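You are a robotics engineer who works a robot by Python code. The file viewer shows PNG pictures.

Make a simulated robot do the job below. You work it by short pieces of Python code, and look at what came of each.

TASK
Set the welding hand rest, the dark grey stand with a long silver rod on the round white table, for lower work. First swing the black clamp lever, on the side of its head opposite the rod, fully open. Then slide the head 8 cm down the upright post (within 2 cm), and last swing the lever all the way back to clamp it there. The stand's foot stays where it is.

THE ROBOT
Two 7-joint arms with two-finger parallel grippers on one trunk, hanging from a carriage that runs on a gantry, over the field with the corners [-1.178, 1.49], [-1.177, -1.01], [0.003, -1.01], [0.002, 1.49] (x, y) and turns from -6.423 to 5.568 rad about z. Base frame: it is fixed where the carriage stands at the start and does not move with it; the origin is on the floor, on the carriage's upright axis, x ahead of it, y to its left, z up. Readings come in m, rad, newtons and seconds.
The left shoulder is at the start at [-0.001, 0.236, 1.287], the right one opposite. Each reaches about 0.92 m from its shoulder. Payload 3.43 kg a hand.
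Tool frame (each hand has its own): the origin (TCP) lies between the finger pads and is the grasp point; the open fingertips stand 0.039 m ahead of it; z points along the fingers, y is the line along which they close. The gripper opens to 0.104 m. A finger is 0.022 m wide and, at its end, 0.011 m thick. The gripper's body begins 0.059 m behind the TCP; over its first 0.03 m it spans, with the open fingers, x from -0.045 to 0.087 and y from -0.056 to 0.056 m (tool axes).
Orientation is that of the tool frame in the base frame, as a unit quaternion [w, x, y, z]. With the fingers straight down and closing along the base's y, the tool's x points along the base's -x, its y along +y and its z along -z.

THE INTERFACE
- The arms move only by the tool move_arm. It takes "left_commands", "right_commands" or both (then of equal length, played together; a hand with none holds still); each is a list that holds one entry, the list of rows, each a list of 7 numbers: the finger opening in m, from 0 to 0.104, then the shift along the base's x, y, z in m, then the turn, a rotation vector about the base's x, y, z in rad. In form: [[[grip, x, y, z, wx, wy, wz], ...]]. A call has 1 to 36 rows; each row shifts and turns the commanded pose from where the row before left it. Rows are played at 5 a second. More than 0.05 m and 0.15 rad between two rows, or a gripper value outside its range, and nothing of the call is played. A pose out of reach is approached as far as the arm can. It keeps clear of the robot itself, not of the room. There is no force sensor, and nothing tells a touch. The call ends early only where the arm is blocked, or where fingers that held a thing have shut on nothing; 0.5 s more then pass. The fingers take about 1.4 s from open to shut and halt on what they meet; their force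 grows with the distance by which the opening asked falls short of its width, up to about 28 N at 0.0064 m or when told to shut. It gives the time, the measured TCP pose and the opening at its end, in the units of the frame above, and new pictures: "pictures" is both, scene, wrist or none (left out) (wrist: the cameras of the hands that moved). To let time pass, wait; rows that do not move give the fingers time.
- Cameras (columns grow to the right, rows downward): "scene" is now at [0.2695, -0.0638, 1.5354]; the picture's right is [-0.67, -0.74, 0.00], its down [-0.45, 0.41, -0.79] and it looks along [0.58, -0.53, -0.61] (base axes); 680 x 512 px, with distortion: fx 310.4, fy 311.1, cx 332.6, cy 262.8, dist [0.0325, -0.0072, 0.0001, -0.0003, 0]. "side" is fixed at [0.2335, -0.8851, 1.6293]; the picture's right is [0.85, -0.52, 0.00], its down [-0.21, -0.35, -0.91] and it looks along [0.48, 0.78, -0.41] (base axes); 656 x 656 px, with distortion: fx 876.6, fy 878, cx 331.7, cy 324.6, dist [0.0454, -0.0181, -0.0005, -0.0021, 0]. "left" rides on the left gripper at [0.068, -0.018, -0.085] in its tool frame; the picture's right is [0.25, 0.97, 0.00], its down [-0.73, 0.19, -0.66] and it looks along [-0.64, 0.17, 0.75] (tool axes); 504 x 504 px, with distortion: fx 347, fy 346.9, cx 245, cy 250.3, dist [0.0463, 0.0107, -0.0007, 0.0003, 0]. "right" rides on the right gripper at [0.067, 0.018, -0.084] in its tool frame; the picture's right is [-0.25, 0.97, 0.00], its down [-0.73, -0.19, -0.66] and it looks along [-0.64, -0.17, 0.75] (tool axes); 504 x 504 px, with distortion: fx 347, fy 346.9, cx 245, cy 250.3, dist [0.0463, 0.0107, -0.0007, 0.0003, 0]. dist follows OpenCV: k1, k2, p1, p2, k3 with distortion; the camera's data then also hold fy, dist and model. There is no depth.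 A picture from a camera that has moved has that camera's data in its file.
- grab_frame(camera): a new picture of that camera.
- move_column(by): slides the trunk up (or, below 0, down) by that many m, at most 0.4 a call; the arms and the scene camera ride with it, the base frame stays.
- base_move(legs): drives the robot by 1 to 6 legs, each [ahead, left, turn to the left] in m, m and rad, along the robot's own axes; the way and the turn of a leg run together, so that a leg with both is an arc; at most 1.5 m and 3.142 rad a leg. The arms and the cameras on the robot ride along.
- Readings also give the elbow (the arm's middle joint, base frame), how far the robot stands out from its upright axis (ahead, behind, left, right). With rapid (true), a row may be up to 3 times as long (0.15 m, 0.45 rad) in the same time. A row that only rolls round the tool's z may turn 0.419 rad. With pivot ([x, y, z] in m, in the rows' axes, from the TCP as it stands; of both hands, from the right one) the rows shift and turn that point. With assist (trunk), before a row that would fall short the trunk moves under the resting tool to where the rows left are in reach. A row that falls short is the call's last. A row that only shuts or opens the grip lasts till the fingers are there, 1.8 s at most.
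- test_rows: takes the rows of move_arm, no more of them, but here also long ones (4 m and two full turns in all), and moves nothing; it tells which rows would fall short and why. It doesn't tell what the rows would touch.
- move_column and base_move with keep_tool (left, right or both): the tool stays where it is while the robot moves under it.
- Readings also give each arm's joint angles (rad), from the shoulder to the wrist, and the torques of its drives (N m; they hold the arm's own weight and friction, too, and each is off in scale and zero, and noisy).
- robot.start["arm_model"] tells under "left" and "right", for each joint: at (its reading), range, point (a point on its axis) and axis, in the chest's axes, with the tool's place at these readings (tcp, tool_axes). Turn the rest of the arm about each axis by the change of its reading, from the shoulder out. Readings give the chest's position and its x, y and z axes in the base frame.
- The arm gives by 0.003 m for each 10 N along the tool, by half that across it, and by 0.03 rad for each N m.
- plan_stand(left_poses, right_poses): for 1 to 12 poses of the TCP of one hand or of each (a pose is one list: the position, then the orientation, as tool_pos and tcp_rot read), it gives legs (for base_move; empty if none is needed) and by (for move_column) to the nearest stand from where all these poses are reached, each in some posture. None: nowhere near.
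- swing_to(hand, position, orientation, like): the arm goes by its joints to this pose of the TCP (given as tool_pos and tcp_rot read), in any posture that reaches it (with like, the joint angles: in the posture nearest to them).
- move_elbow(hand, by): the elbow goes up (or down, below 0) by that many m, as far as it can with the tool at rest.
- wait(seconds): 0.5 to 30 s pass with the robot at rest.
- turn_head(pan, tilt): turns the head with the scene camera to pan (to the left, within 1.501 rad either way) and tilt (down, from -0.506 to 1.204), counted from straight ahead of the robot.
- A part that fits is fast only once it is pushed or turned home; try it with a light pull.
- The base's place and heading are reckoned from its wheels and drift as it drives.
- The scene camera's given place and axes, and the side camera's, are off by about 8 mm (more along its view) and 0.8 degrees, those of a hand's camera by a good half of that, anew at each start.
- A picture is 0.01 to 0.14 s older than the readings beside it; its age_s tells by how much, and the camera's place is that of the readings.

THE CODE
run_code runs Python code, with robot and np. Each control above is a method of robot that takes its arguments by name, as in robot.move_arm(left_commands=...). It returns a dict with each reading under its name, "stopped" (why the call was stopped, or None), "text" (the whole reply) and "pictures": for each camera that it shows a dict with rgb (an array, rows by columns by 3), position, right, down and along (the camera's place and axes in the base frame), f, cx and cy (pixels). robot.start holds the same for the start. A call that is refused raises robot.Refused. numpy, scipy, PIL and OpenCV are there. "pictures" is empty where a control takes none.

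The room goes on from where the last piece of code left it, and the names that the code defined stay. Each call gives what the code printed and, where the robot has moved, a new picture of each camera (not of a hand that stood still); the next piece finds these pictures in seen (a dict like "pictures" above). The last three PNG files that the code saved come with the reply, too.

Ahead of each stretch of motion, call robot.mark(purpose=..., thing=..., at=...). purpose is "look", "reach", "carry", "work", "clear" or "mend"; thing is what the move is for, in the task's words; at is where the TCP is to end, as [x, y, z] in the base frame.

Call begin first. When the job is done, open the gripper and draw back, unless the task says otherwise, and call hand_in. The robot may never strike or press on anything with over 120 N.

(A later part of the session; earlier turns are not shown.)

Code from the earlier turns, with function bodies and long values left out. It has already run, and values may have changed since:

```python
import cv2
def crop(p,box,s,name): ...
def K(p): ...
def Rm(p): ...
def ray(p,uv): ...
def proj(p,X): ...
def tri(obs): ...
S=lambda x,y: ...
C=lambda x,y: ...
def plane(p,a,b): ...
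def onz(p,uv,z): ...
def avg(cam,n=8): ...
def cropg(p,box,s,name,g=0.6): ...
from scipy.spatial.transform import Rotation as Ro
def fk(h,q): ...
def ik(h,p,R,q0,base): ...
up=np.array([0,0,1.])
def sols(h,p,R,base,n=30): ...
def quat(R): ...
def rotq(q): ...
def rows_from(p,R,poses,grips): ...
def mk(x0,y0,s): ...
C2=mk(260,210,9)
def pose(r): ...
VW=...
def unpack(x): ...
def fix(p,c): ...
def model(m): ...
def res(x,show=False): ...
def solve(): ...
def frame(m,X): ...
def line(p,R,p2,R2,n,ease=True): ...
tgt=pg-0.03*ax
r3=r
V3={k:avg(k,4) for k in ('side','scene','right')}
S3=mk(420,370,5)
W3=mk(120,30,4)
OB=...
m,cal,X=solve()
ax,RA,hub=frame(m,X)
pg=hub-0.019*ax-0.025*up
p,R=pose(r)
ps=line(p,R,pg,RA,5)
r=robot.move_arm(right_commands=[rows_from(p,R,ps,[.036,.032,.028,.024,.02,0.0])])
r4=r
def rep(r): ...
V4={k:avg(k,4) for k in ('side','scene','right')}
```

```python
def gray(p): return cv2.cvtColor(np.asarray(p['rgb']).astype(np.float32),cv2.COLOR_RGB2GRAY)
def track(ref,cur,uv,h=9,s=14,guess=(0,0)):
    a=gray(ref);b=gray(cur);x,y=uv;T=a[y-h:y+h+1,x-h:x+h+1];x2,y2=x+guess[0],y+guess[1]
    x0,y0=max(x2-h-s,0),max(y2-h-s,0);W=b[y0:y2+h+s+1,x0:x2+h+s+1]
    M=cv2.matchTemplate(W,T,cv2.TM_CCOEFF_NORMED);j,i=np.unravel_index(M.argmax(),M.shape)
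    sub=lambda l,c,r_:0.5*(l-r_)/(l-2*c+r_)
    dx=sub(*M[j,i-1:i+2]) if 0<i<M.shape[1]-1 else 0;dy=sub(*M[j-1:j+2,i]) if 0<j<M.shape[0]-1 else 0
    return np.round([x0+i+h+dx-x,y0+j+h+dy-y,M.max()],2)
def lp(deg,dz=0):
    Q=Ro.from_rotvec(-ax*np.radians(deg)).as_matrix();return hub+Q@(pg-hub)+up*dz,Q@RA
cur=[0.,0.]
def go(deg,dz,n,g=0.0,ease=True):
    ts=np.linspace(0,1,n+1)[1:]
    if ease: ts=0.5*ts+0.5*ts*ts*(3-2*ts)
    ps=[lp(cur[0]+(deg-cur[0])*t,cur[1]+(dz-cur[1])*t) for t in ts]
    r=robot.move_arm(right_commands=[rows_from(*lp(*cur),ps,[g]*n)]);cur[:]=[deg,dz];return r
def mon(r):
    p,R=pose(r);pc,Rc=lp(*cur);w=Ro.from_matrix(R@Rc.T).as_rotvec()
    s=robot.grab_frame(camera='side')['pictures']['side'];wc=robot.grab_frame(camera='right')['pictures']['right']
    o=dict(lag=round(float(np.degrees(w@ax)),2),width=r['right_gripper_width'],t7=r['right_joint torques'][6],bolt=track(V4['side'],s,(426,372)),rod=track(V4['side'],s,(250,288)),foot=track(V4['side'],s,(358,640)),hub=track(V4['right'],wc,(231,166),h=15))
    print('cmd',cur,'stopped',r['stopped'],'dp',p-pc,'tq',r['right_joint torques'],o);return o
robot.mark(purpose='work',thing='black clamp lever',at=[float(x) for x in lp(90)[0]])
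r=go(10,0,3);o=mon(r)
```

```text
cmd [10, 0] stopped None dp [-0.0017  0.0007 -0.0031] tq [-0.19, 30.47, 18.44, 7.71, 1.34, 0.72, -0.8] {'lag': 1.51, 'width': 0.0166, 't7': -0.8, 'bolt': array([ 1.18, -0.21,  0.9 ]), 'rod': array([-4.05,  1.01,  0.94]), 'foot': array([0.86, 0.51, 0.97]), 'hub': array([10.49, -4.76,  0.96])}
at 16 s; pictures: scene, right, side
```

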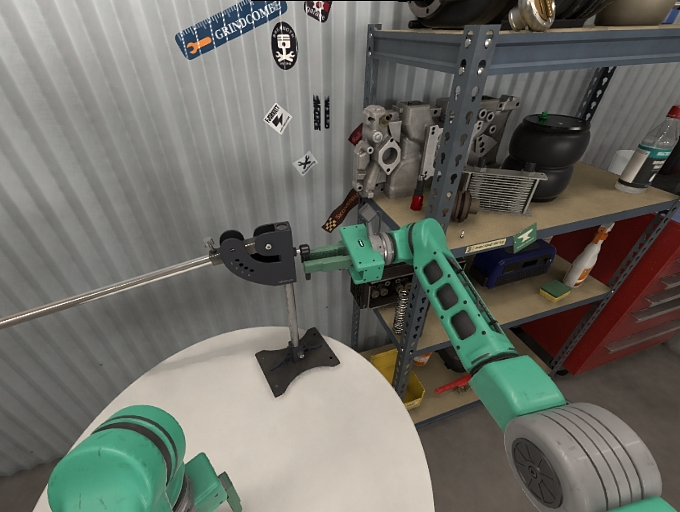

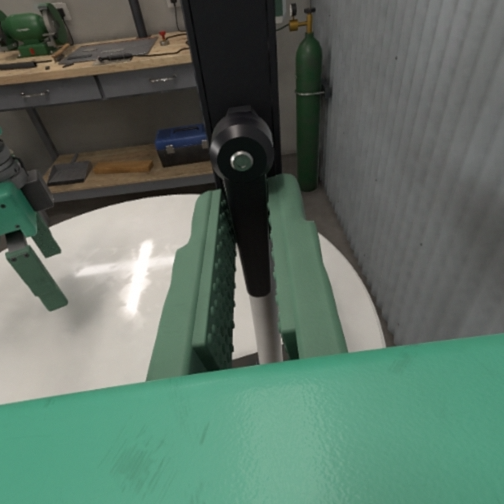

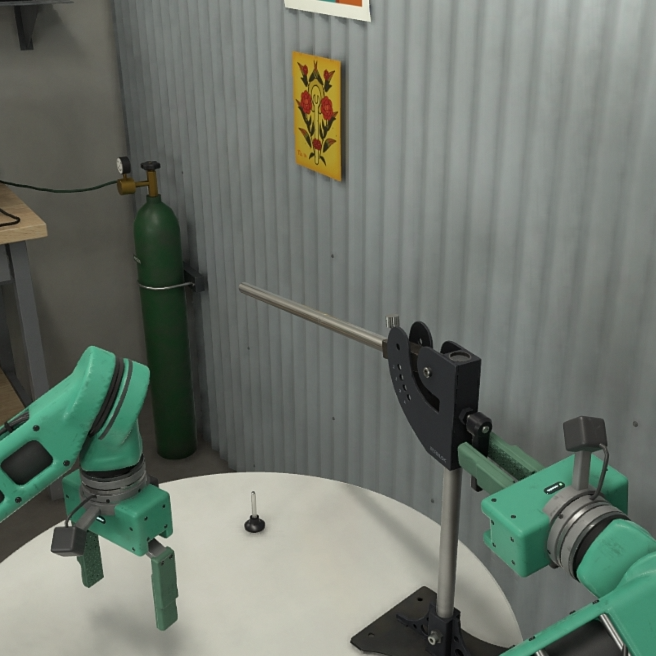

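```python
robot.mark(purpose='work',thing='black clamp lever',at=[float(x) for x in lp(-25)[0]])
r=go(-9,0,4);o=mon(r)
```

```text
cmd [-9, 0] stopped None dp [ 0.0009 -0.0026 -0.0012] tq [-1.99, 27.16, 18.32, 7.12, 2.17, 0.83, 0.84] {'lag': -2.01, 'width': 0.0163, 't7': 0.84, 'bolt': array([-0.67,  0.78,  0.9 ]), 'rod': array([11.86,  2.04,  0.88]), 'foot': array([-0.67,  0.18,  0.98]), 'hub': array([-7.76,  3.8 ,  0.97])}
at 17 s; pictures: scene, right, side
```

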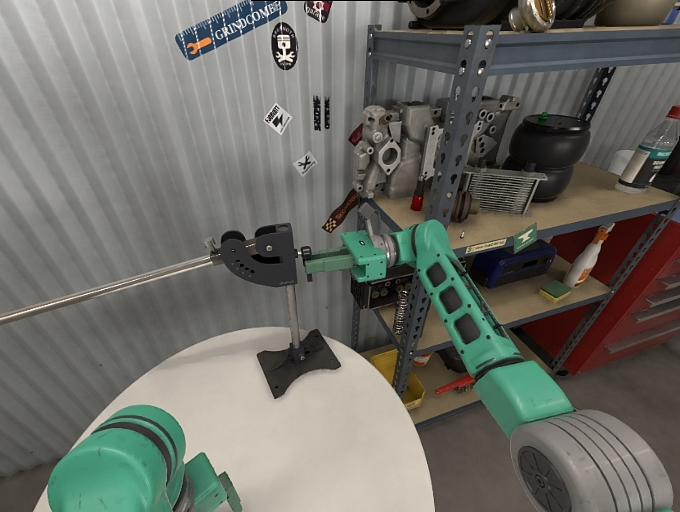

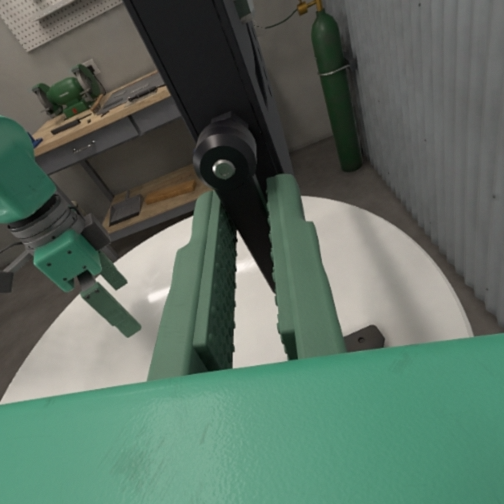

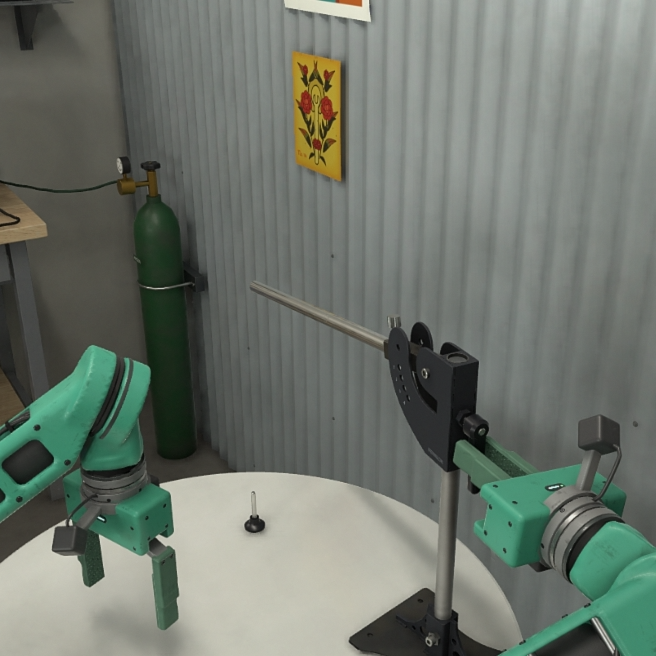

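```python
r6=r;V6={k:avg(k,5) for k in ('side','scene','right')}
cropg(V6['side'],(400,330,560,560),5,'a.png');cropg(V6['right'],(100,0,360,320),4,'c.png',0.5);cropg(V6['scene'],(260,210,390,305),9,'b.png')
p,R=pose(r4);cam=fix(V4['right'],cal['right'])
def tl(uv,z):
    o,d=ray(cam,uv);o=R.T@(o-p);d=R.T@d;return o+d*(z-o[2])/d[2]
def ang(a,b,z):
    A=tl(a,z);B=tl(b,z);return round(float(np.degrees(np.arctan2((B-A)[1],-(B-A)[0]))),1),A,B
print('0 lever',ang((231.3,165.8),(269,297),0.019));print('+10 lever',ang((241.5,161),(259,296),0.019))
print('0 head L',ang((155,0),(203,136),0.0495),'+10 head L',ang((183,0),(216,185),0.0495),'-9 head L',ang((122,0),(198,176),0.0495))
```

```text
0 lever (-1.6, array([ 0.0256, -0.0014,  0.019 ]), array([-0.039 , -0.0031,  0.019 ]))
+10 lever (-8.4, array([0.0264, 0.0022, 0.019 ]), array([-0.0373, -0.0072,  0.019 ]))
0 head L (-0.1, array([ 0.069 , -0.0139,  0.0495]), array([ 0.0257, -0.014 ,  0.0495])) +10 head L (-9.2, array([ 0.0669, -0.0056,  0.0495]), array([ 0.0037, -0.0158,  0.0495])) -9 head L (1.6, array([ 0.0714, -0.0236,  0.0495]), array([ 0.0098, -0.0219,  0.0495]))
at 17 s; pictures: a.png, c.png, b.png
```

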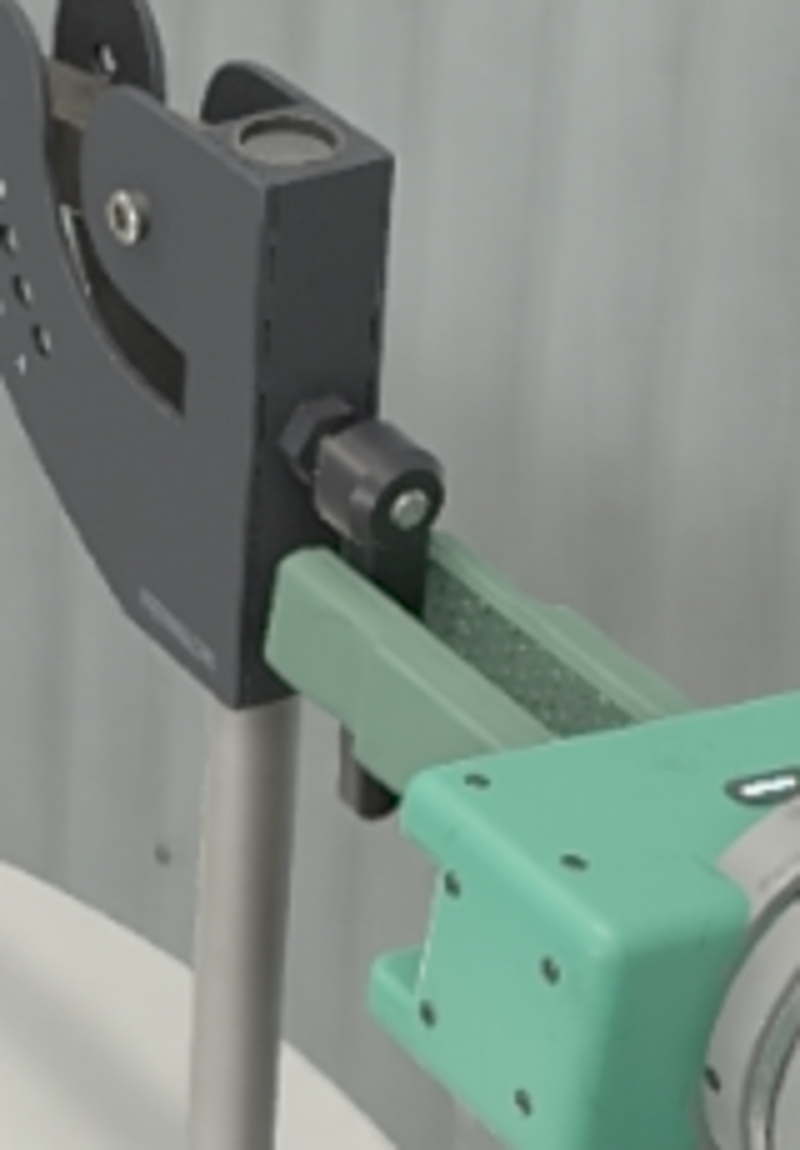

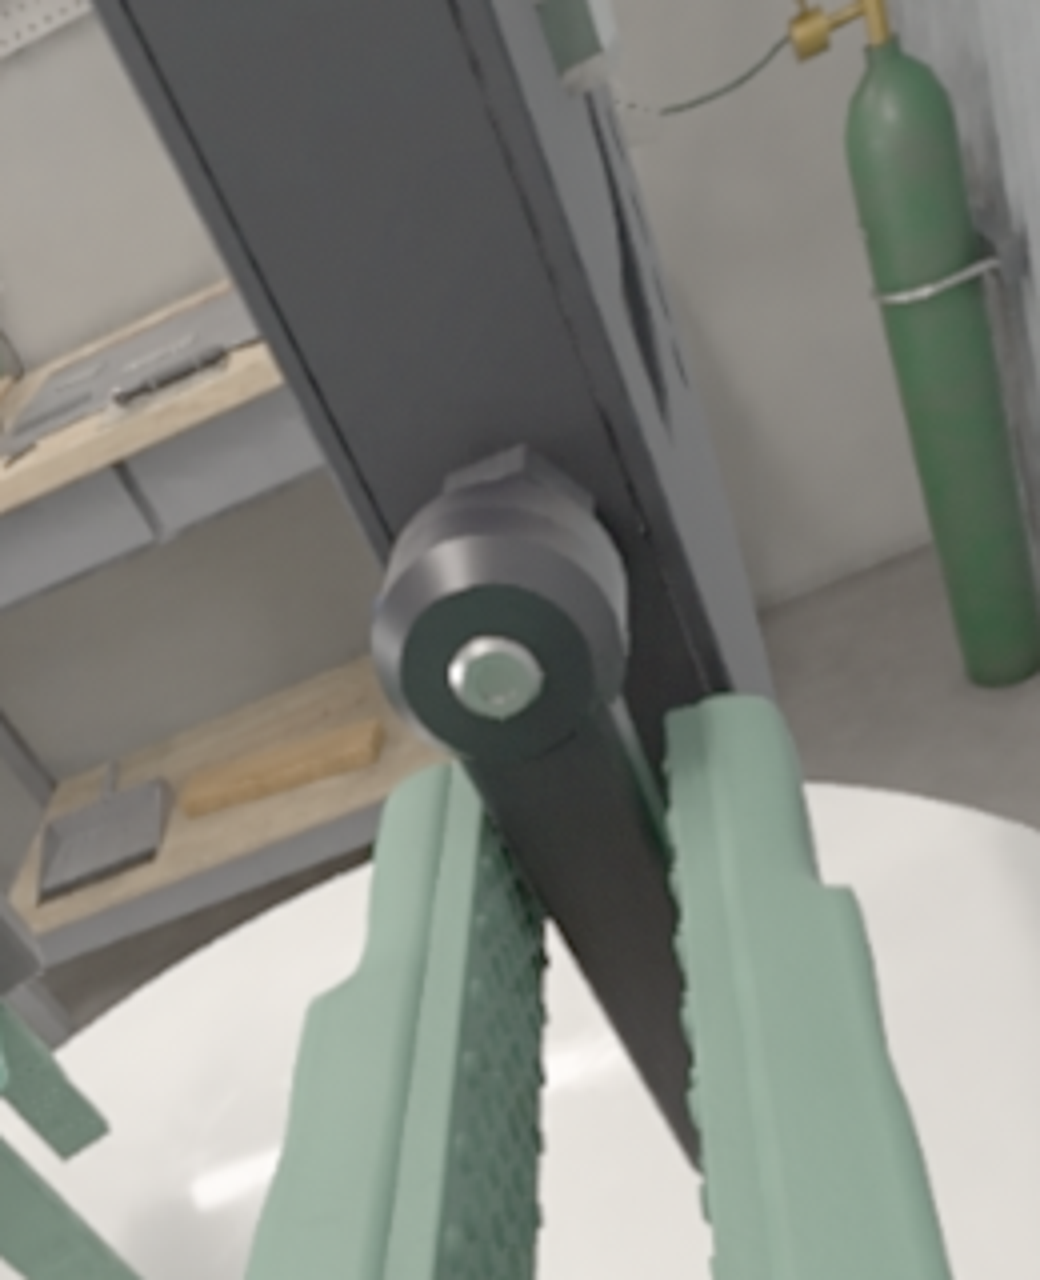

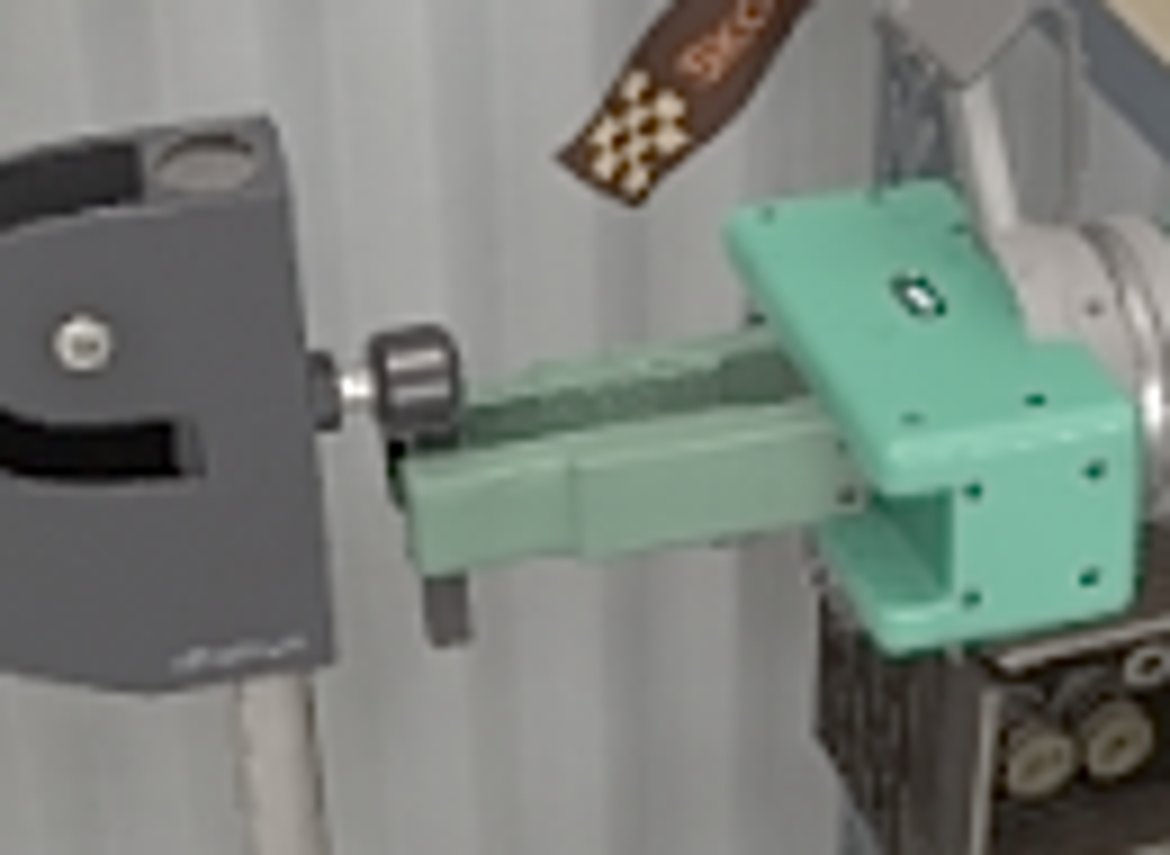

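```python
def lpose(r): return np.array(r['left_tool_pos']),rotq(r['left_tcp_rot'])
post=np.array([m['ox'],m['oy'],1.128])
az=np.radians(-38);dL=np.array([np.cos(az),np.sin(az),0]);RL=np.array([-up,np.cross(dL,-up),dL]).T
pL=post-0.008*dL
def base_of(r): return (*r['chest position'],r['robot x, y, heading'][2])
p,R=lpose(r);n=20
w=Ro.from_matrix(RL@R.T).as_rotvec();print(np.linalg.norm(w))
c1=p+np.array([0.06,-0.03,0.03]);c2=pL-0.16*dL
psL=[]
for t in np.linspace(0,1,n+1)[1:]:
    s=0.4*t+0.6*t*t*(3-2*t);u=min(1,t/0.75)
    psL.append(((1-s)**3*p+3*(1-s)**2*s*c1+3*(1-s)*s*s*c2+s**3*pL,Ro.from_rotvec(w*u).as_matrix()@R))
q=np.array(r['left_joint angles'])
for a,b in psL:
    q,e,pts=ik('left',a,b,q,base_of(r));print(np.round(a,3),np.round(b.T@(post-a),3),np.round(q,2),round(e,3),np.round(pts[3],2),np.round(pts[5],2))
q2,e,pts=ik('left',pL-0.085*up,RL,q,base_of(r));print(q2,e,pts[3])
rowsL=rows_from(p,R,psL,np.linspace(0.1,0.05,n))
print(robot.test_rows(left_commands=[rowsL+[[0.05,0,0,-0.085,0,0,0]]])['text'])
```

```text
1.8329825586603612
[ 0.44  -0.136  1.004] [-0.194 -0.275 -0.092] [-0.45  0.14  0.73  1.24  2.02  2.69  2.41] 0.0 [ 0.08 -0.11  1.05] [ 0.42 -0.13  1.22]
[ 0.446 -0.139  1.007] [-0.21  -0.262 -0.056] [-0.45  0.12  0.67  1.36  2.17  2.52  2.5 ] 0.0 [ 0.07 -0.11  1.04] [ 0.4  -0.13  1.22]
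[ 0.454 -0.143  1.012] [-0.221 -0.246 -0.019] [-0.45  0.1   0.62  1.46  2.32  2.36  2.57] 0.0 [ 0.06 -0.11  1.03] [ 0.39 -0.13  1.22]
[ 0.463 -0.148  1.018] [-0.225 -0.226  0.017] [-0.45  0.08  0.59  1.53  2.45  2.21  2.62] 0.0 [ 0.05 -0.11  1.02] [ 0.38 -0.13  1.21]
[ 0.473 -0.155  1.025] [-0.223 -0.204  0.051] [-0.44  0.07  0.55  1.58  2.57  2.06  2.65] 0.0 [ 0.04 -0.11  1.02] [ 0.37 -0.12  1.21]
[ 0.484 -0.162  1.034] [-0.214 -0.179  0.082] [-0.44  0.06  0.53  1.62  2.69  1.91  2.67] 0.0 [ 0.04 -0.11  1.01] [ 0.36 -0.12  1.2 ]
[ 0.497 -0.17   1.044] [-0.199 -0.152  0.108] [-0.44  0.06  0.5   1.64  2.8   1.77  2.68] 0.0 [ 0.03 -0.11  1.01] [ 0.36 -0.12  1.2 ]
[ 0.511 -0.18   1.054] [-0.179 -0.125  0.129] [-0.44  0.42 -0.2   2.03  2.86  1.7   2.66] 0.025 [ 0.04 -0.11  0.99] [ 0.36 -0.12  1.2 ]
[ 0.526 -0.19   1.065] [-0.155 -0.099  0.143] [-0.48  0.45 -0.23  2.03  2.86  1.61  2.68] 0.172 [ 0.05 -0.12  0.99] [ 0.36 -0.14  1.2 ]
[ 0.542 -0.202  1.076] [-0.128 -0.074  0.151] [-0.51  0.46 -0.23  2.    2.86  1.5   2.71] 0.317 [ 0.05 -0.12  0.99] [ 0.37 -0.16  1.2 ]
[ 0.559 -0.214  1.087] [-0.1   -0.052  0.151] [-0.55  0.48 -0.23  1.97  2.86  1.37  2.75] 0.459 [ 0.05 -0.13  1.  ] [ 0.37 -0.18  1.2 ]
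[ 0.577 -0.227  1.096] [-0.072 -0.034  0.144] [-0.59  0.49 -0.23  1.93  2.86  1.22  2.81] 0.597 [ 0.06 -0.13  1.  ] [ 0.38 -0.19  1.19]
[ 0.595 -0.241  1.105] [-0.047 -0.018  0.131] [-0.62  0.5  -0.23  1.87  2.86  1.03  2.89] 0.729 [ 0.06 -0.14  1.  ] [ 0.39 -0.21  1.17]
[ 0.613 -0.255  1.112] [-0.026 -0.007  0.114] [-0.66  0.51 -0.23  1.79  2.86  0.78  3.  ] 0.847 [ 0.06 -0.15  1.  ] [ 0.4  -0.23  1.15]
[ 0.63  -0.268  1.118] [-0.01   0.     0.094] [-0.67  0.55 -0.23  1.71  2.86  0.65  3.  ] 0.961 [ 0.07 -0.15  1.01] [ 0.41 -0.25  1.14]
[ 0.647 -0.282  1.123] [-0.005  0.     0.073] [-0.68  0.62 -0.23  1.63  2.86  0.63  3.  ] 0.946 [ 0.09 -0.16  1.02] [ 0.43 -0.26  1.15]
[ 0.663 -0.294  1.125] [-0.003  0.     0.053] [-0.69  0.67 -0.23  1.55  2.86  0.62  3.  ] 0.935 [ 0.1  -0.16  1.03] [ 0.44 -0.27  1.15]
[ 0.677 -0.305  1.127] [-0.001  0.     0.035] [-0.7   0.73 -0.23  1.48  2.86  0.6   3.  ] 0.927 [ 0.11 -0.17  1.04] [ 0.46 -0.27  1.16]
[ 0.689 -0.314  1.128] [-0.    0.    0.02] [-0.71  0.77 -0.23  1.41  2.86  0.58  3.  ] 0.922 [ 0.12 -0.17  1.05] [ 0.47 -0.28  1.16]
[ 0.698 -0.321  1.128] [0.    0.    0.008] [-0.71  0.81 -0.23  1.35  2.86  0.56  3.  ] 0.92 [ 0.13 -0.18  1.06] [ 0.48 -0.29  1.16]
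[-0.7088  0.7567 -0.2286  1.2381  2.8623  0.4177  3.002 ] 0.9850683799186362 [ 0.1198 -0.1733  1.0497]
left hand would fall short: row 9, 10, 11, 12, 13, 14, 15, 16, 17, 18, 19, 20, 21 (row 9: joint 3, 5 at its end (1 is at the shoulder); short by 0.021 m and 0.14 rad; another posture of the arm reaches the last pose; with assist the robot looks for a place from which the rows are in reach)
at 17 s; pictures: scene, side
```

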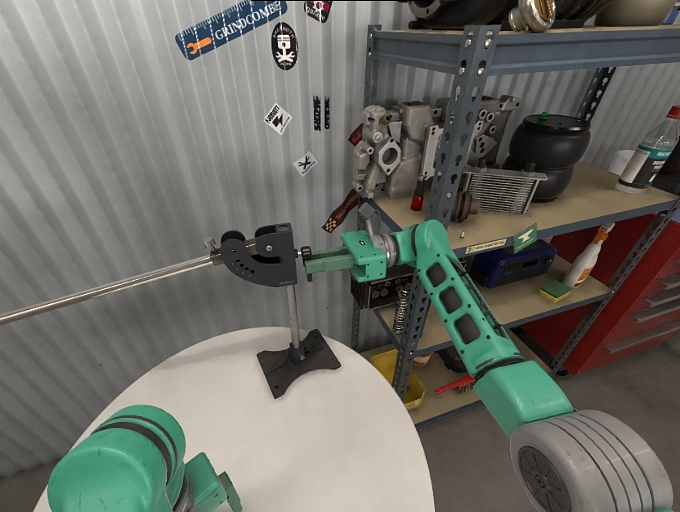

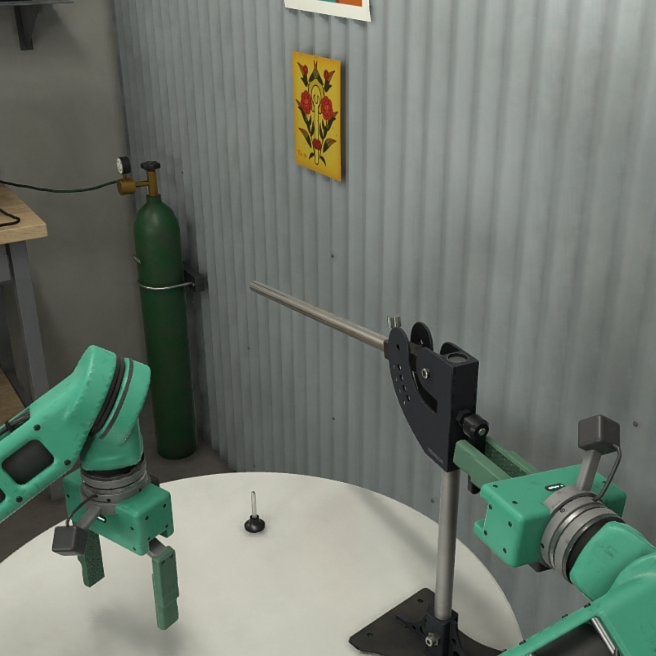

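```python
qL0=np.array(r['left_joint angles'])
for azd in (-38,-30):
  az=np.radians(azd);d=np.array([np.cos(az),np.sin(az),0])
  for nm,sg in (('down',-1),('up',1)):
    Rx=np.array([sg*up,np.cross(d,sg*up),d]).T
    for seed in ([-.6,.6,.6,.7,1.5,-.6,1.5],[-.6,.6,.6,.7,1.5,-.6,-1.5],[-.6,.6,.6,.7,2.8,.6,1.5],[-.6,.6,.6,.7,-2,.6,1.5]):
        q,e,pts=ik('left',post-0.008*d,Rx,np.array(seed),base_of(r))
        if e<0.01:
            q2,e2,p2=ik('left',post-0.008*d-0.083*up,Rx,q,base_of(r));print(azd,nm,np.round(q,2),np.round(pts[3],2),'low',np.round(q2,2),round(e2,3),np.round(p2[3],2))
```

```text
-38 down [-0.54  0.7   0.18  0.89  1.41 -0.65 -1.03] [ 0.16 -0.14  1.09] low [-0.54  0.77  0.02  0.78  1.73 -0.61 -1.42] 0.0 [ 0.16 -0.14  1.08]
-38 down [-0.54  0.58  0.58  0.53  1.54 -0.63 -1.18] [ 0.15 -0.14  1.12] low [-0.54  0.67  0.32  0.53  1.82 -0.62 -1.52] 0.0 [ 0.16 -0.14  1.1 ]
-38 down [-0.54  0.59  0.53  0.58 -1.95  0.63  1.66] [ 0.15 -0.14  1.12] low [-0.54  0.68  0.28  0.57 -1.65  0.62  1.32] 0.0 [ 0.16 -0.14  1.1 ]
-38 up [-0.54  0.57  0.61  0.49  1.55 -0.63  1.94] [ 0.15 -0.14  1.13] low [-0.54  0.66  0.34  0.51  1.83 -0.62  1.61] 0.0 [ 0.16 -0.14  1.11]
-38 up [-0.54  0.58  0.87  0.1   1.76 -0.61  1.7 ] [ 0.16 -0.14  1.17] low [-0.54  0.65  0.56  0.21  1.98 -0.64  1.45] 0.0 [ 0.17 -0.14  1.14]
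-38 up [-0.54  0.7   0.18  0.89 -2.06  0.65 -1.36] [ 0.16 -0.14  1.09] low [-0.54  0.77  0.01  0.79 -1.72  0.61 -1.73] 0.0 [ 0.16 -0.14  1.08]
-30 down [-0.58  0.63  0.21  0.96  1.12 -0.48 -0.84] [ 0.14 -0.15  1.08] low [-0.58  0.71  0.    0.91  1.55 -0.4  -1.34] 0.0 [ 0.14 -0.15  1.07]
-30 down [-0.58  0.47  0.74  0.47  1.37 -0.42 -1.14] [ 0.14 -0.15  1.12] low [-0.58  0.57  0.39  0.6   1.72 -0.4  -1.52] 0.0 [ 0.14 -0.15  1.09]
-30 down [-0.58  0.48  0.68  0.55 -2.04  0.43  1.84] [ 0.14 -0.15  1.11] low [-0.58  0.58  0.33  0.65 -1.66  0.4   1.46] 0.0 [ 0.14 -0.15  1.08]
-30 up [-0.58  0.47  0.78  0.42  1.41 -0.41  1.96] [ 0.14 -0.15  1.13] low [-0.58  0.56  0.42  0.56  1.74 -0.4   1.59] 0.0 [ 0.14 -0.15  1.09]
-30 up [-0.58  0.5   1.01  0.03  1.74 -0.4   1.6 ] [ 0.14 -0.15  1.17] low [-0.58  0.53  0.67  0.25  1.99 -0.42  1.35] 0.0 [ 0.15 -0.15  1.13]
-30 up [-0.58  0.63  0.22  0.96 -2.26  0.48 -1.08] [ 0.14 -0.15  1.08] low [-0.58  0.7   0.01  0.9  -1.79  0.4  -1.55] 0.0 [ 0.14 -0.15  1.07]
at 17 s; pictures: none, as the robot has not moved
```

```python
az=np.radians(-36);dL=np.array([np.cos(az),np.sin(az),0]);RL=np.array([up,np.cross(dL,up),dL]).T
pL=post-0.008*dL;Bs=base_of(r);Rb=Ro.from_rotvec([0,0,Bs[3]]).as_matrix()
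qpre,e,pts=ik('left',pL-0.13*dL,RL,np.array([-.45,.2,.7,.9,1.5,-.7,1.9]),Bs);print(qpre,e,pts[3])
def fkw(h,q):
    p,R,pts,_=fk(h,q);return Rb@p+Bs[:3],Rb@R
ss=np.linspace(0,1,301);PR=[fkw('left',qL0+(qpre-qL0)*s) for s in ss]
cum=np.r_[0,np.cumsum([np.linalg.norm(Ro.from_matrix(b[1]@a[1].T).as_rotvec()) for a,b in zip(PR,PR[1:])])];print(cum[-1])
n1=int(np.ceil(cum[-1]/0.14))
psL=[fkw('left',qL0+(qpre-qL0)*s) for s in np.interp(np.linspace(0,cum[-1],n1+1)[1:],cum,ss)]
psL[-1]=(pL-0.13*dL,RL)
# blend the advance into the end of the swing
adv=[0.003,0.012,0.027]
for i,a in enumerate(adv): k=len(psL)-len(adv)+i;psL[k]=(psL[k][0]+a*dL,psL[k][1])
for a in (0.05,0.073,0.094,0.112,0.124,0.13): psL.append((pL+(a-0.13)*dL,RL))
pin=X['pin']
for a,b in psL:
    tip=a+0.039*b[:,2];print(np.round(a,3),np.round(b[:,2],2),'post',np.round(b.T@(post-a),3),'pin',np.round(b.T@(pin-a),3),'tipx',round(tip[0],3))
n=len(psL);rowsL=rows_from(*lpose(r),psL,np.r_[np.linspace(0.1,0.05,8),[0.05]*(n-8)]);print(n)
print(robot.test_rows(left_commands=[rowsL+[[0.05,0,0,-0.085,0,0,0]]])['text'])
```

```text
[-0.4294 -0.0243  0.8937  1.006   1.3602 -0.7743  2.279 ] 7.238472118286648e-05 [ 0.0491 -0.1094  1.0508]
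3.9008719077767844
[ 0.442 -0.106  0.999] [ 0.03  0.12 -0.99] post [-0.182 -0.282 -0.146] pin [-0.202  0.004  0.043] tipx 0.444
[ 0.45  -0.08   1.001] [ 0.07  0.24 -0.97] post [-0.195 -0.277 -0.164] pin [-0.183 -0.011  0.054] tipx 0.453
[ 0.459 -0.056  1.006] [ 0.11  0.35 -0.93] post [-0.209 -0.269 -0.18 ] pin [-0.165 -0.028  0.062] tipx 0.463
[ 0.468 -0.033  1.014] [ 0.16  0.45 -0.88] post [-0.225 -0.257 -0.195] pin [-0.149 -0.046  0.066] tipx 0.474
[ 0.478 -0.013  1.025] [ 0.21  0.55 -0.81] post [-0.241 -0.243 -0.207] pin [-0.134 -0.065  0.067] tipx 0.486
[0.489 0.005 1.038] [ 0.26  0.63 -0.74] post [-0.258 -0.225 -0.217] pin [-0.122 -0.084  0.065] tipx 0.499
[0.5   0.019 1.054] [ 0.31  0.69 -0.65] post [-0.274 -0.204 -0.223] pin [-0.111 -0.102  0.061] tipx 0.513
[0.512 0.031 1.07 ] [ 0.37  0.74 -0.56] post [-0.29  -0.181 -0.226] pin [-0.102 -0.12   0.055] tipx 0.526
[0.524 0.039 1.088] [ 0.43  0.78 -0.46] post [-0.304 -0.156 -0.225] pin [-0.095 -0.137  0.047] tipx 0.54
[0.535 0.043 1.107] [ 0.49  0.8  -0.36] post [-0.317 -0.13  -0.22 ] pin [-0.091 -0.153  0.037] tipx 0.554
[0.547 0.044 1.125] [ 0.54  0.8  -0.26] post [-0.327 -0.102 -0.212] pin [-0.088 -0.167  0.027] tipx 0.568
[0.559 0.042 1.143] [ 0.6   0.79 -0.16] post [-0.334 -0.074 -0.199] pin [-0.088 -0.179  0.015] tipx 0.582
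[0.57  0.036 1.161] [ 0.65  0.76 -0.06] post [-0.339 -0.046 -0.183] pin [-0.089 -0.19   0.003] tipx 0.595
[0.58  0.026 1.177] [0.7  0.71 0.03] post [-0.339 -0.019 -0.164] pin [-0.091 -0.199 -0.009] tipx 0.608
[0.59  0.014 1.191] [0.75 0.65 0.11] post [-0.336  0.006 -0.142] pin [-0.095 -0.207 -0.021] tipx 0.619
[ 0.599 -0.001  1.204] [0.8  0.58 0.18] post [-0.329  0.03  -0.117] pin [-0.1   -0.212 -0.032] tipx 0.63
[ 0.607 -0.019  1.213] [0.84 0.49 0.24] post [-0.317  0.05  -0.09 ] pin [-0.105 -0.216 -0.043] tipx 0.639
[ 0.614 -0.039  1.221] [0.87 0.4  0.29] post [-0.302  0.067 -0.062] pin [-0.111 -0.218 -0.052] tipx 0.648
[ 0.619 -0.06   1.225] [0.9  0.3  0.32] post [-0.283  0.081 -0.033] pin [-0.117 -0.219 -0.061] tipx 0.654
[ 0.623 -0.082  1.226] [0.92 0.19 0.34] post [-0.26   0.09  -0.005] pin [-0.124 -0.219 -0.069] tipx 0.659
[ 0.625 -0.105  1.224] [0.93 0.08 0.35] post [-0.234  0.095  0.023] pin [-0.13  -0.217 -0.075] tipx 0.662
[ 0.626 -0.129  1.219] [ 0.94 -0.03  0.34] post [-0.205  0.095  0.05 ] pin [-0.135 -0.215 -0.081] tipx 0.663
[ 0.625 -0.152  1.21 ] [ 0.94 -0.14  0.31] post [-0.173  0.091  0.074] pin [-0.141 -0.212 -0.085] tipx 0.661
[ 0.622 -0.174  1.199] [ 0.93 -0.25  0.27] post [-0.14   0.081  0.095] pin [-0.145 -0.209 -0.089] tipx 0.658
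[ 0.617 -0.195  1.185] [ 0.91 -0.35  0.22] post [-0.105  0.067  0.112] pin [-0.149 -0.206 -0.091] tipx 0.653
[ 0.613 -0.215  1.168] [ 0.89 -0.44  0.16] post [-0.069  0.048  0.123] pin [-0.152 -0.204 -0.096] tipx 0.648
[ 0.613 -0.238  1.149] [ 0.85 -0.52  0.08] post [-0.033  0.025  0.122] pin [-0.154 -0.201 -0.106] tipx 0.646
[ 0.615 -0.261  1.128] [ 0.81 -0.59  0.  ] post [ 0.    -0.     0.111] pin [-0.157 -0.198 -0.122] tipx 0.646
[ 0.633 -0.275  1.128] [ 0.81 -0.59  0.  ] post [ 0.    -0.     0.088] pin [-0.157 -0.198 -0.145] tipx 0.665
[ 0.652 -0.288  1.128] [ 0.81 -0.59  0.  ] post [ 0.    -0.     0.065] pin [-0.157 -0.198 -0.168] tipx 0.684
[ 0.669 -0.3    1.128] [ 0.81 -0.59  0.  ] post [ 0.    -0.     0.044] pin [-0.157 -0.198 -0.189] tipx 0.701
[ 0.684 -0.311  1.128] [ 0.81 -0.59  0.  ] post [ 0.    -0.     0.026] pin [-0.157 -0.198 -0.207] tipx 0.715
[ 0.693 -0.318  1.128] [ 0.81 -0.59  0.  ] post [ 0.    -0.     0.014] pin [-0.157 -0.198 -0.219] tipx 0.725
[ 0.698 -0.322  1.128] [ 0.81 -0.59  0.  ] post [ 0.    -0.     0.008] pin [-0.157 -0.198 -0.225] tipx 0.73
34
every row is in reach
at 17 s; pictures: scene, side
```

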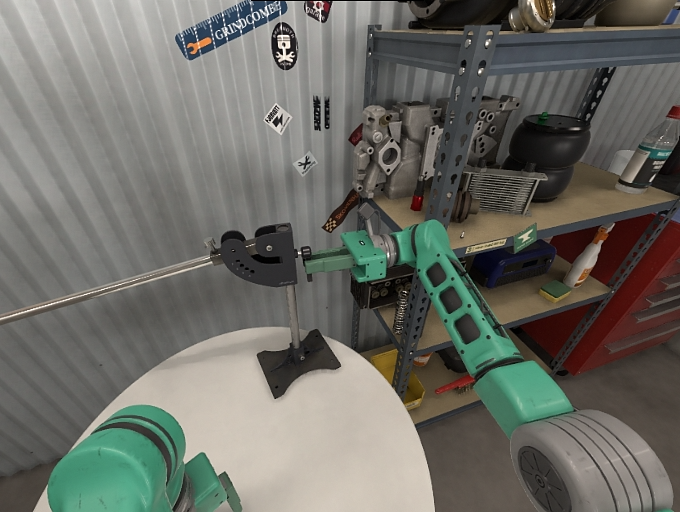

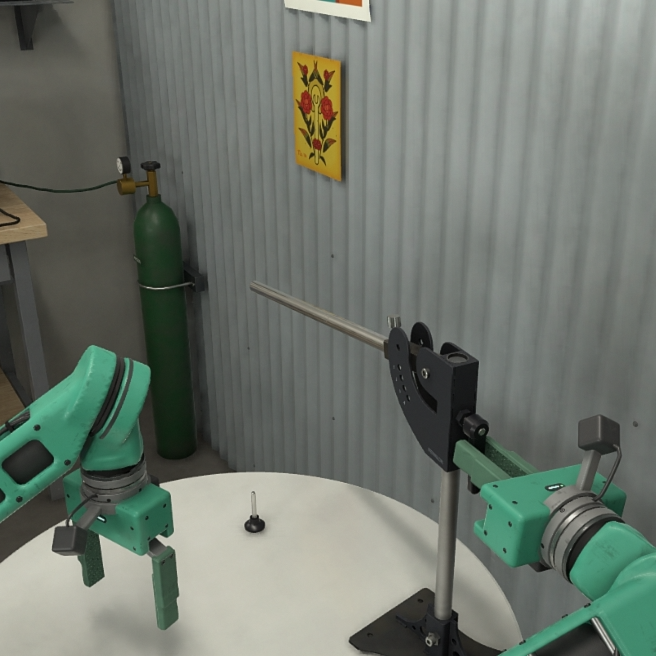

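```python
def qs(s):
    q=qL0+(qpre-qL0)*s;q[0]-=0.15*np.sin(np.pi*s)*(1-s)*1.6;return q
PR=[fkw('left',qs(s)) for s in ss]
cum=np.r_[0,np.cumsum([np.linalg.norm(Ro.from_matrix(b[1]@a[1].T).as_rotvec()) for a,b in zip(PR,PR[1:])])]
n1=int(np.ceil(cum[-1]/0.143))
psL=[fkw('left',qs(s)) for s in np.interp(np.linspace(0,cum[-1],n1+1)[1:],cum,ss)];psL[-1]=(pL-0.13*dL,RL)
for i,a in enumerate(adv): k=len(psL)-len(adv)+i;psL[k]=(psL[k][0]+a*dL,psL[k][1])
for a in (0.05,0.073,0.094,0.112,0.124,0.13): psL.append((pL+(a-0.13)*dL,RL))
n=len(psL);rowsL=rows_from(*lpose(r),psL,np.r_[np.linspace(0.1,0.046,8),[0.046]*(n-8)])
mx=max((a+0.039*b[:,2])[0] for a,b in psL[:n1]);print(n,mx)
pg2=hub-0.019*ax-0.053*up
psR=[lp(-4.5),lp(0),lp(0)]+[lp(0)]*5+line(pg,RA,pg2,RA,5);gR=[0,0,0]+[0.028]*(n-3)
psR+=[psR[-1]]*(n-len(psR));rowsR=rows_from(*lp(*cur),psR,gR)
t=robot.test_rows(left_commands=[rowsL],right_commands=[rowsR])['text'];print(t)
assert 'every row' in t and mx<0.668 and n<=36
robot.mark(purpose='reach',thing='upright post',at=[float(x) for x in pL])
r=robot.move_arm(left_commands=[rowsL],right_commands=[rowsR]);r7=r;print(r['text'])
pg=pg2;cur[:]=[0,0]
V7={k:avg(k,4) for k in ('side','scene','right','left')}
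print([track(V4['side'],V7['side'],uv) for uv in ((426,372),(250,288),(358,640),(483,429))])
cropg(V7['side'],(380,330,560,560),5,'a.png');cropg(V7['right'],(100,0,360,320),4,'c.png',0.5)
```

```text
34 0.6614698254578062
every row is in reach
time: 24.1
left_tool_pos: [0.698, -0.322, 1.1268]
left_tcp_rot: [0.219, 0.673, -0.221, 0.67]
left_gripper_width: 0.0457
left_joint angles: [-0.546, 0.518, 0.759, 0.367, 1.567, -0.572, 1.881]
left_joint torques: [0.78, 23.67, 16.92, 16.21, 0.44, 0.16, -0.01]
left_elbow: [0.151, -0.1426, 1.1376]
right_tool_pos: [0.7009, -0.3904, 1.1641]
right_tcp_rot: [-0.483, 0.516, 0.483, 0.517]
right_gripper_width: 0.0281
right_joint angles: [0.508, 0.349, 1.044, 0.326, 2.224, -1.967, 2.361]
right_joint torques: [-0.55, 27.9, 17.4, 6.82, 1.44, 0.39, 0.08]
right_elbow: [0.3133, -0.5658, 1.148]
left joints allow a turn about the tool's z of: [5.061, -1.222]
right joints allow a turn about the tool's z of: [0.698, -5.585]
trunk travel left (down, up): [-0.301, 0.339]
robot x, y, heading: [-0.0005, -0.325, 0.403]
stands out: [0.687, 0.098, 0.333, 0.587]
chest position: [-0.0018, -0.324, 1.2889]
chest axes: [[0.9199, 0.3921, 0.0001], [-0.3921, 0.9199, -0.0001], [-0.0001, 0.0001, 1.0]]
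head pan, tilt: [-0.738, 0.66]
[array([0.02, 0.74, 0.94]), array([ 4.14, -0.03,  0.92]), array([-0.26,  0.58,  0.98]), array([-0.82,  1.65,  0.94])]
at 24 s; pictures: scene, right, left, side, a.png, c.png
```

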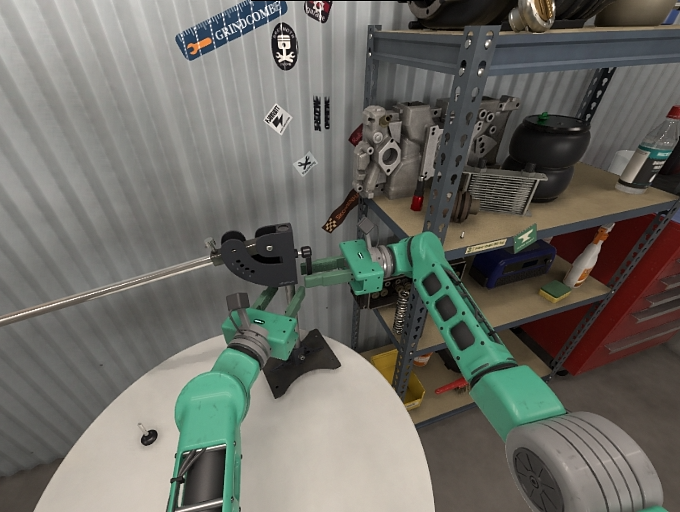

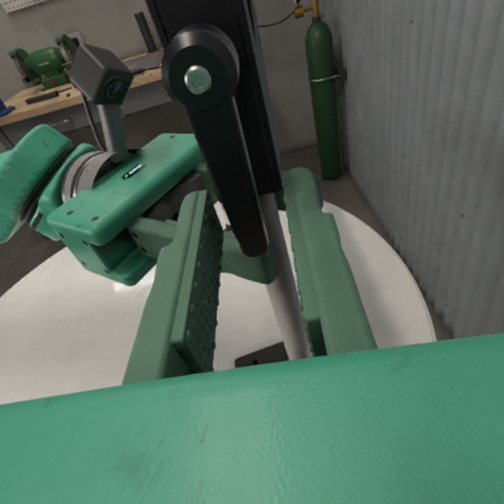

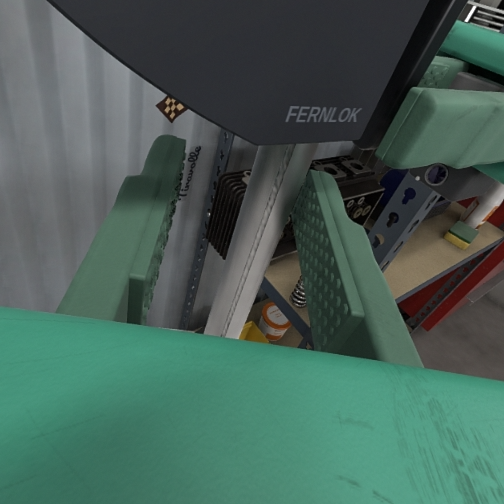

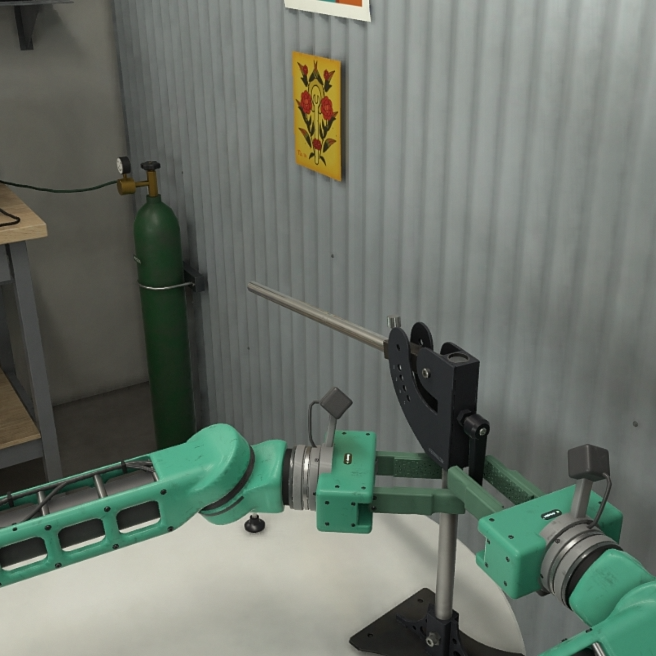

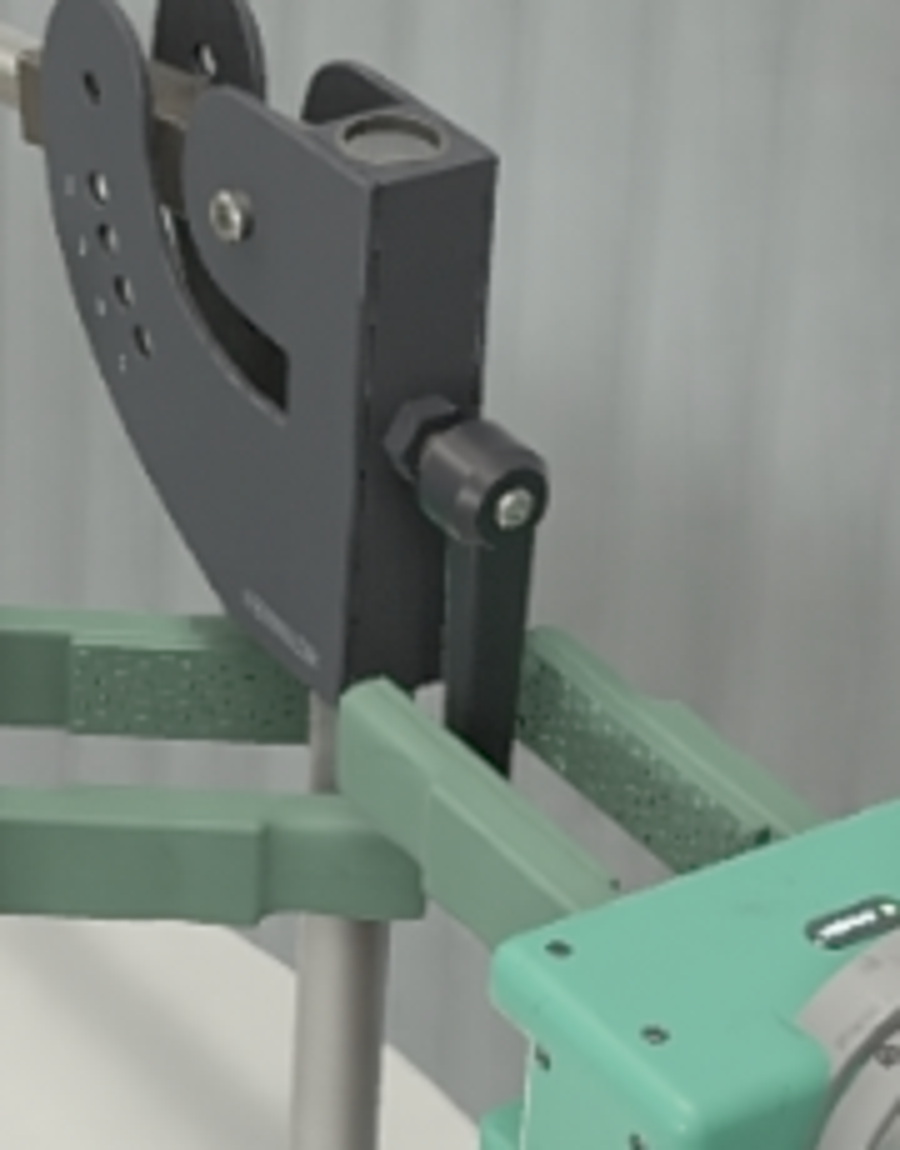

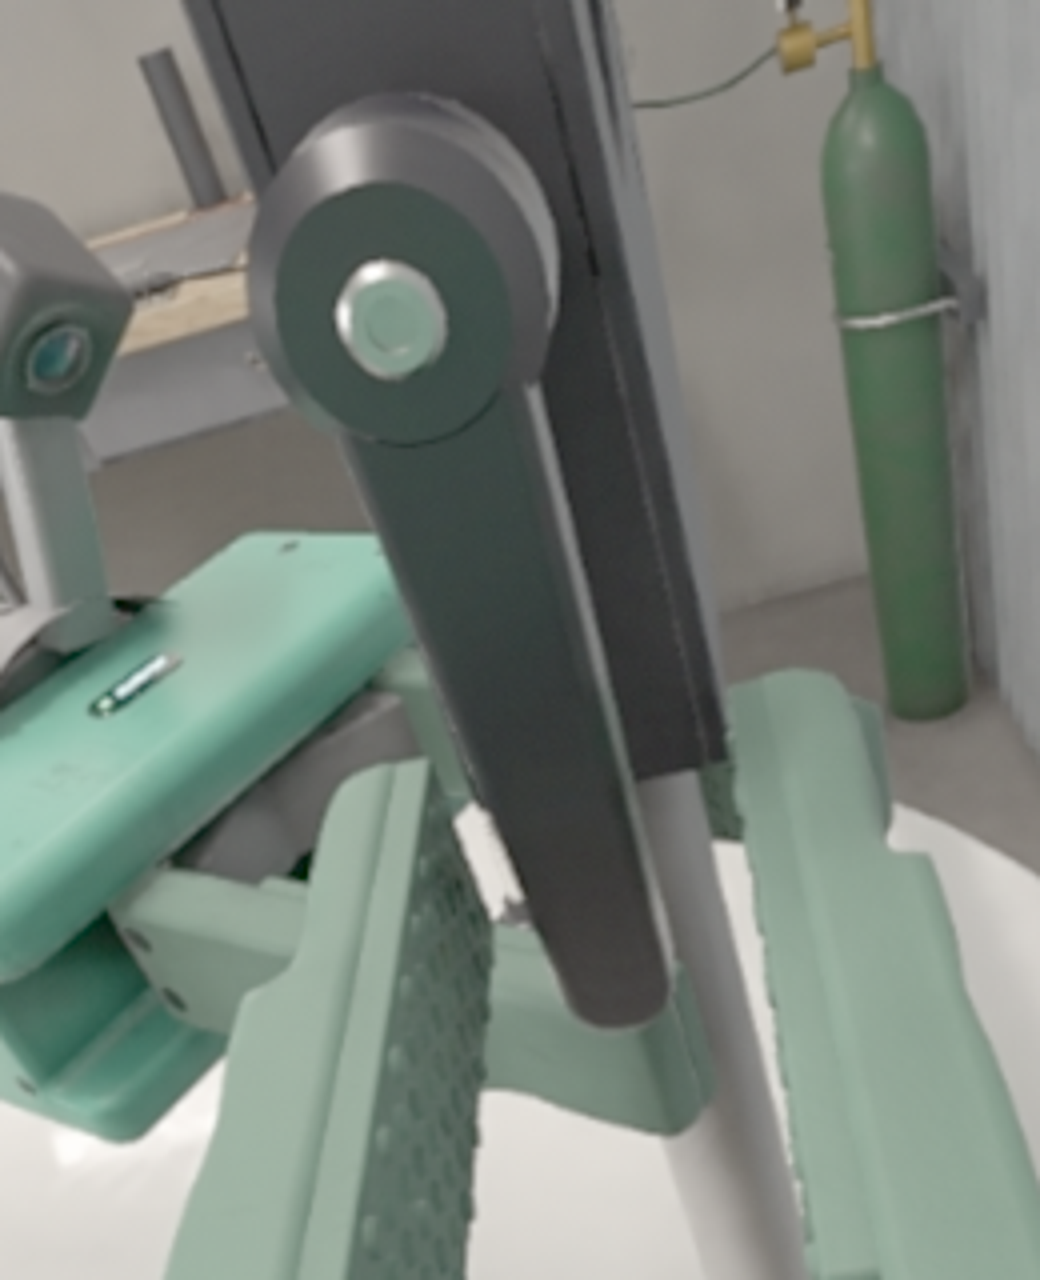

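```python
W7=mk(100,0,4)
def tlr(uv,z,rd=r4,pic=V4['right']):
    p,R=pose(rd);o,d=ray(fix(pic,cal['right']),uv);o=R.T@(o-p);d=R.T@d;return o+d*(z-o[2])/d[2]
def ang(a,b,z):
    A=tlr(a,z);B=tlr(b,z);return round(float(np.degrees(np.arctan2((B-A)[1],-(B-A)[0]))),2),A,B
h2,e=tri([(fix(V7['right'],cal['right']),W7(390,322)),(fix(V7['side'],cal['side']),mk(380,330,5)(514,508))]);print('hub',h2,e,hub)
print('lever',ang(W7(393,312),W7(622,1028),0.0195),'L',ang(W7(345,440),W7(565,990),0.021),'R',ang(W7(538,390),W7(668,960),0.021))
print('head',ang(W7(184,0),W7(255,195),0.049),ang(W7(596,275),W7(700,765),0.049))
p,R=lpose(r7)
for uv in [(257,146),(306,146),(205,330),(240,335),(185,138),(309,170)]:
    o,d=ray(V7['left'],uv);o=R.T@(o-p);d=R.T@d;z=0.008 if uv[0] not in(185,309) else 0.039;print(uv,o+d*(z-o[2])/d[2])
```

```text
hub [ 0.6999 -0.3716  1.2168] [0.0, 0.0] [ 0.7019 -0.3707  1.2169]
lever (-0.47, array([ 0.0525, -0.0029,  0.0195]), array([-0.0146, -0.0034,  0.0195])) L (1.62, array([ 0.0451, -0.0095,  0.021 ]), array([-0.0097, -0.008 ,  0.021 ])) R (-2.55, array([0.0448, 0.005 , 0.021 ]), array([-0.0085,  0.0027,  0.021 ]))
head (-0.41, array([ 0.0698, -0.0165,  0.049 ]), array([ 0.0569, -0.0166,  0.049 ])) (-1.2, array([0.0442, 0.0092, 0.049 ]), array([-0.0052,  0.0081,  0.049 ]))
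(257, 146) [ 0.0289 -0.0017  0.008 ]
(306, 146) [0.0323 0.0117 0.008 ]
(205, 330) [-0.0598 -0.0005  0.008 ]
(240, 335) [-0.0595  0.0155  0.008 ]
(185, 138) [ 0.0118 -0.0237  0.039 ]
(309, 170) [0.0112 0.0255 0.039 ]
at 24 s; pictures: none, as the robot has not moved
```

```python
cropg(V7['left'],(140,90,400,350),4,'a.png',0.8);cropg(V7['scene'],(230,250,350,350),9,'b.png')
for k in ('side','scene','right'):
    cam=fix(V7[k],cal[k]);print(k,[np.round(proj(cam,p+R@np.array(v))[0],1) for v in ((.0105,.0235,.039),(-.0105,.0235,.039),(.0105,-.0235,.039))])
```

```text
side [array([484.2, 496. ]), array([482.6, 514.4]), array([481. , 468.1])]
scene [array([306.3, 280.4]), array([306.8, 288.4]), array([284.2, 275.7])]
right [array([297.1, 260.6]), array([304.2, 292.7]), array([339.1, 197.4])]
at 24 s; pictures: a.png, b.png
```

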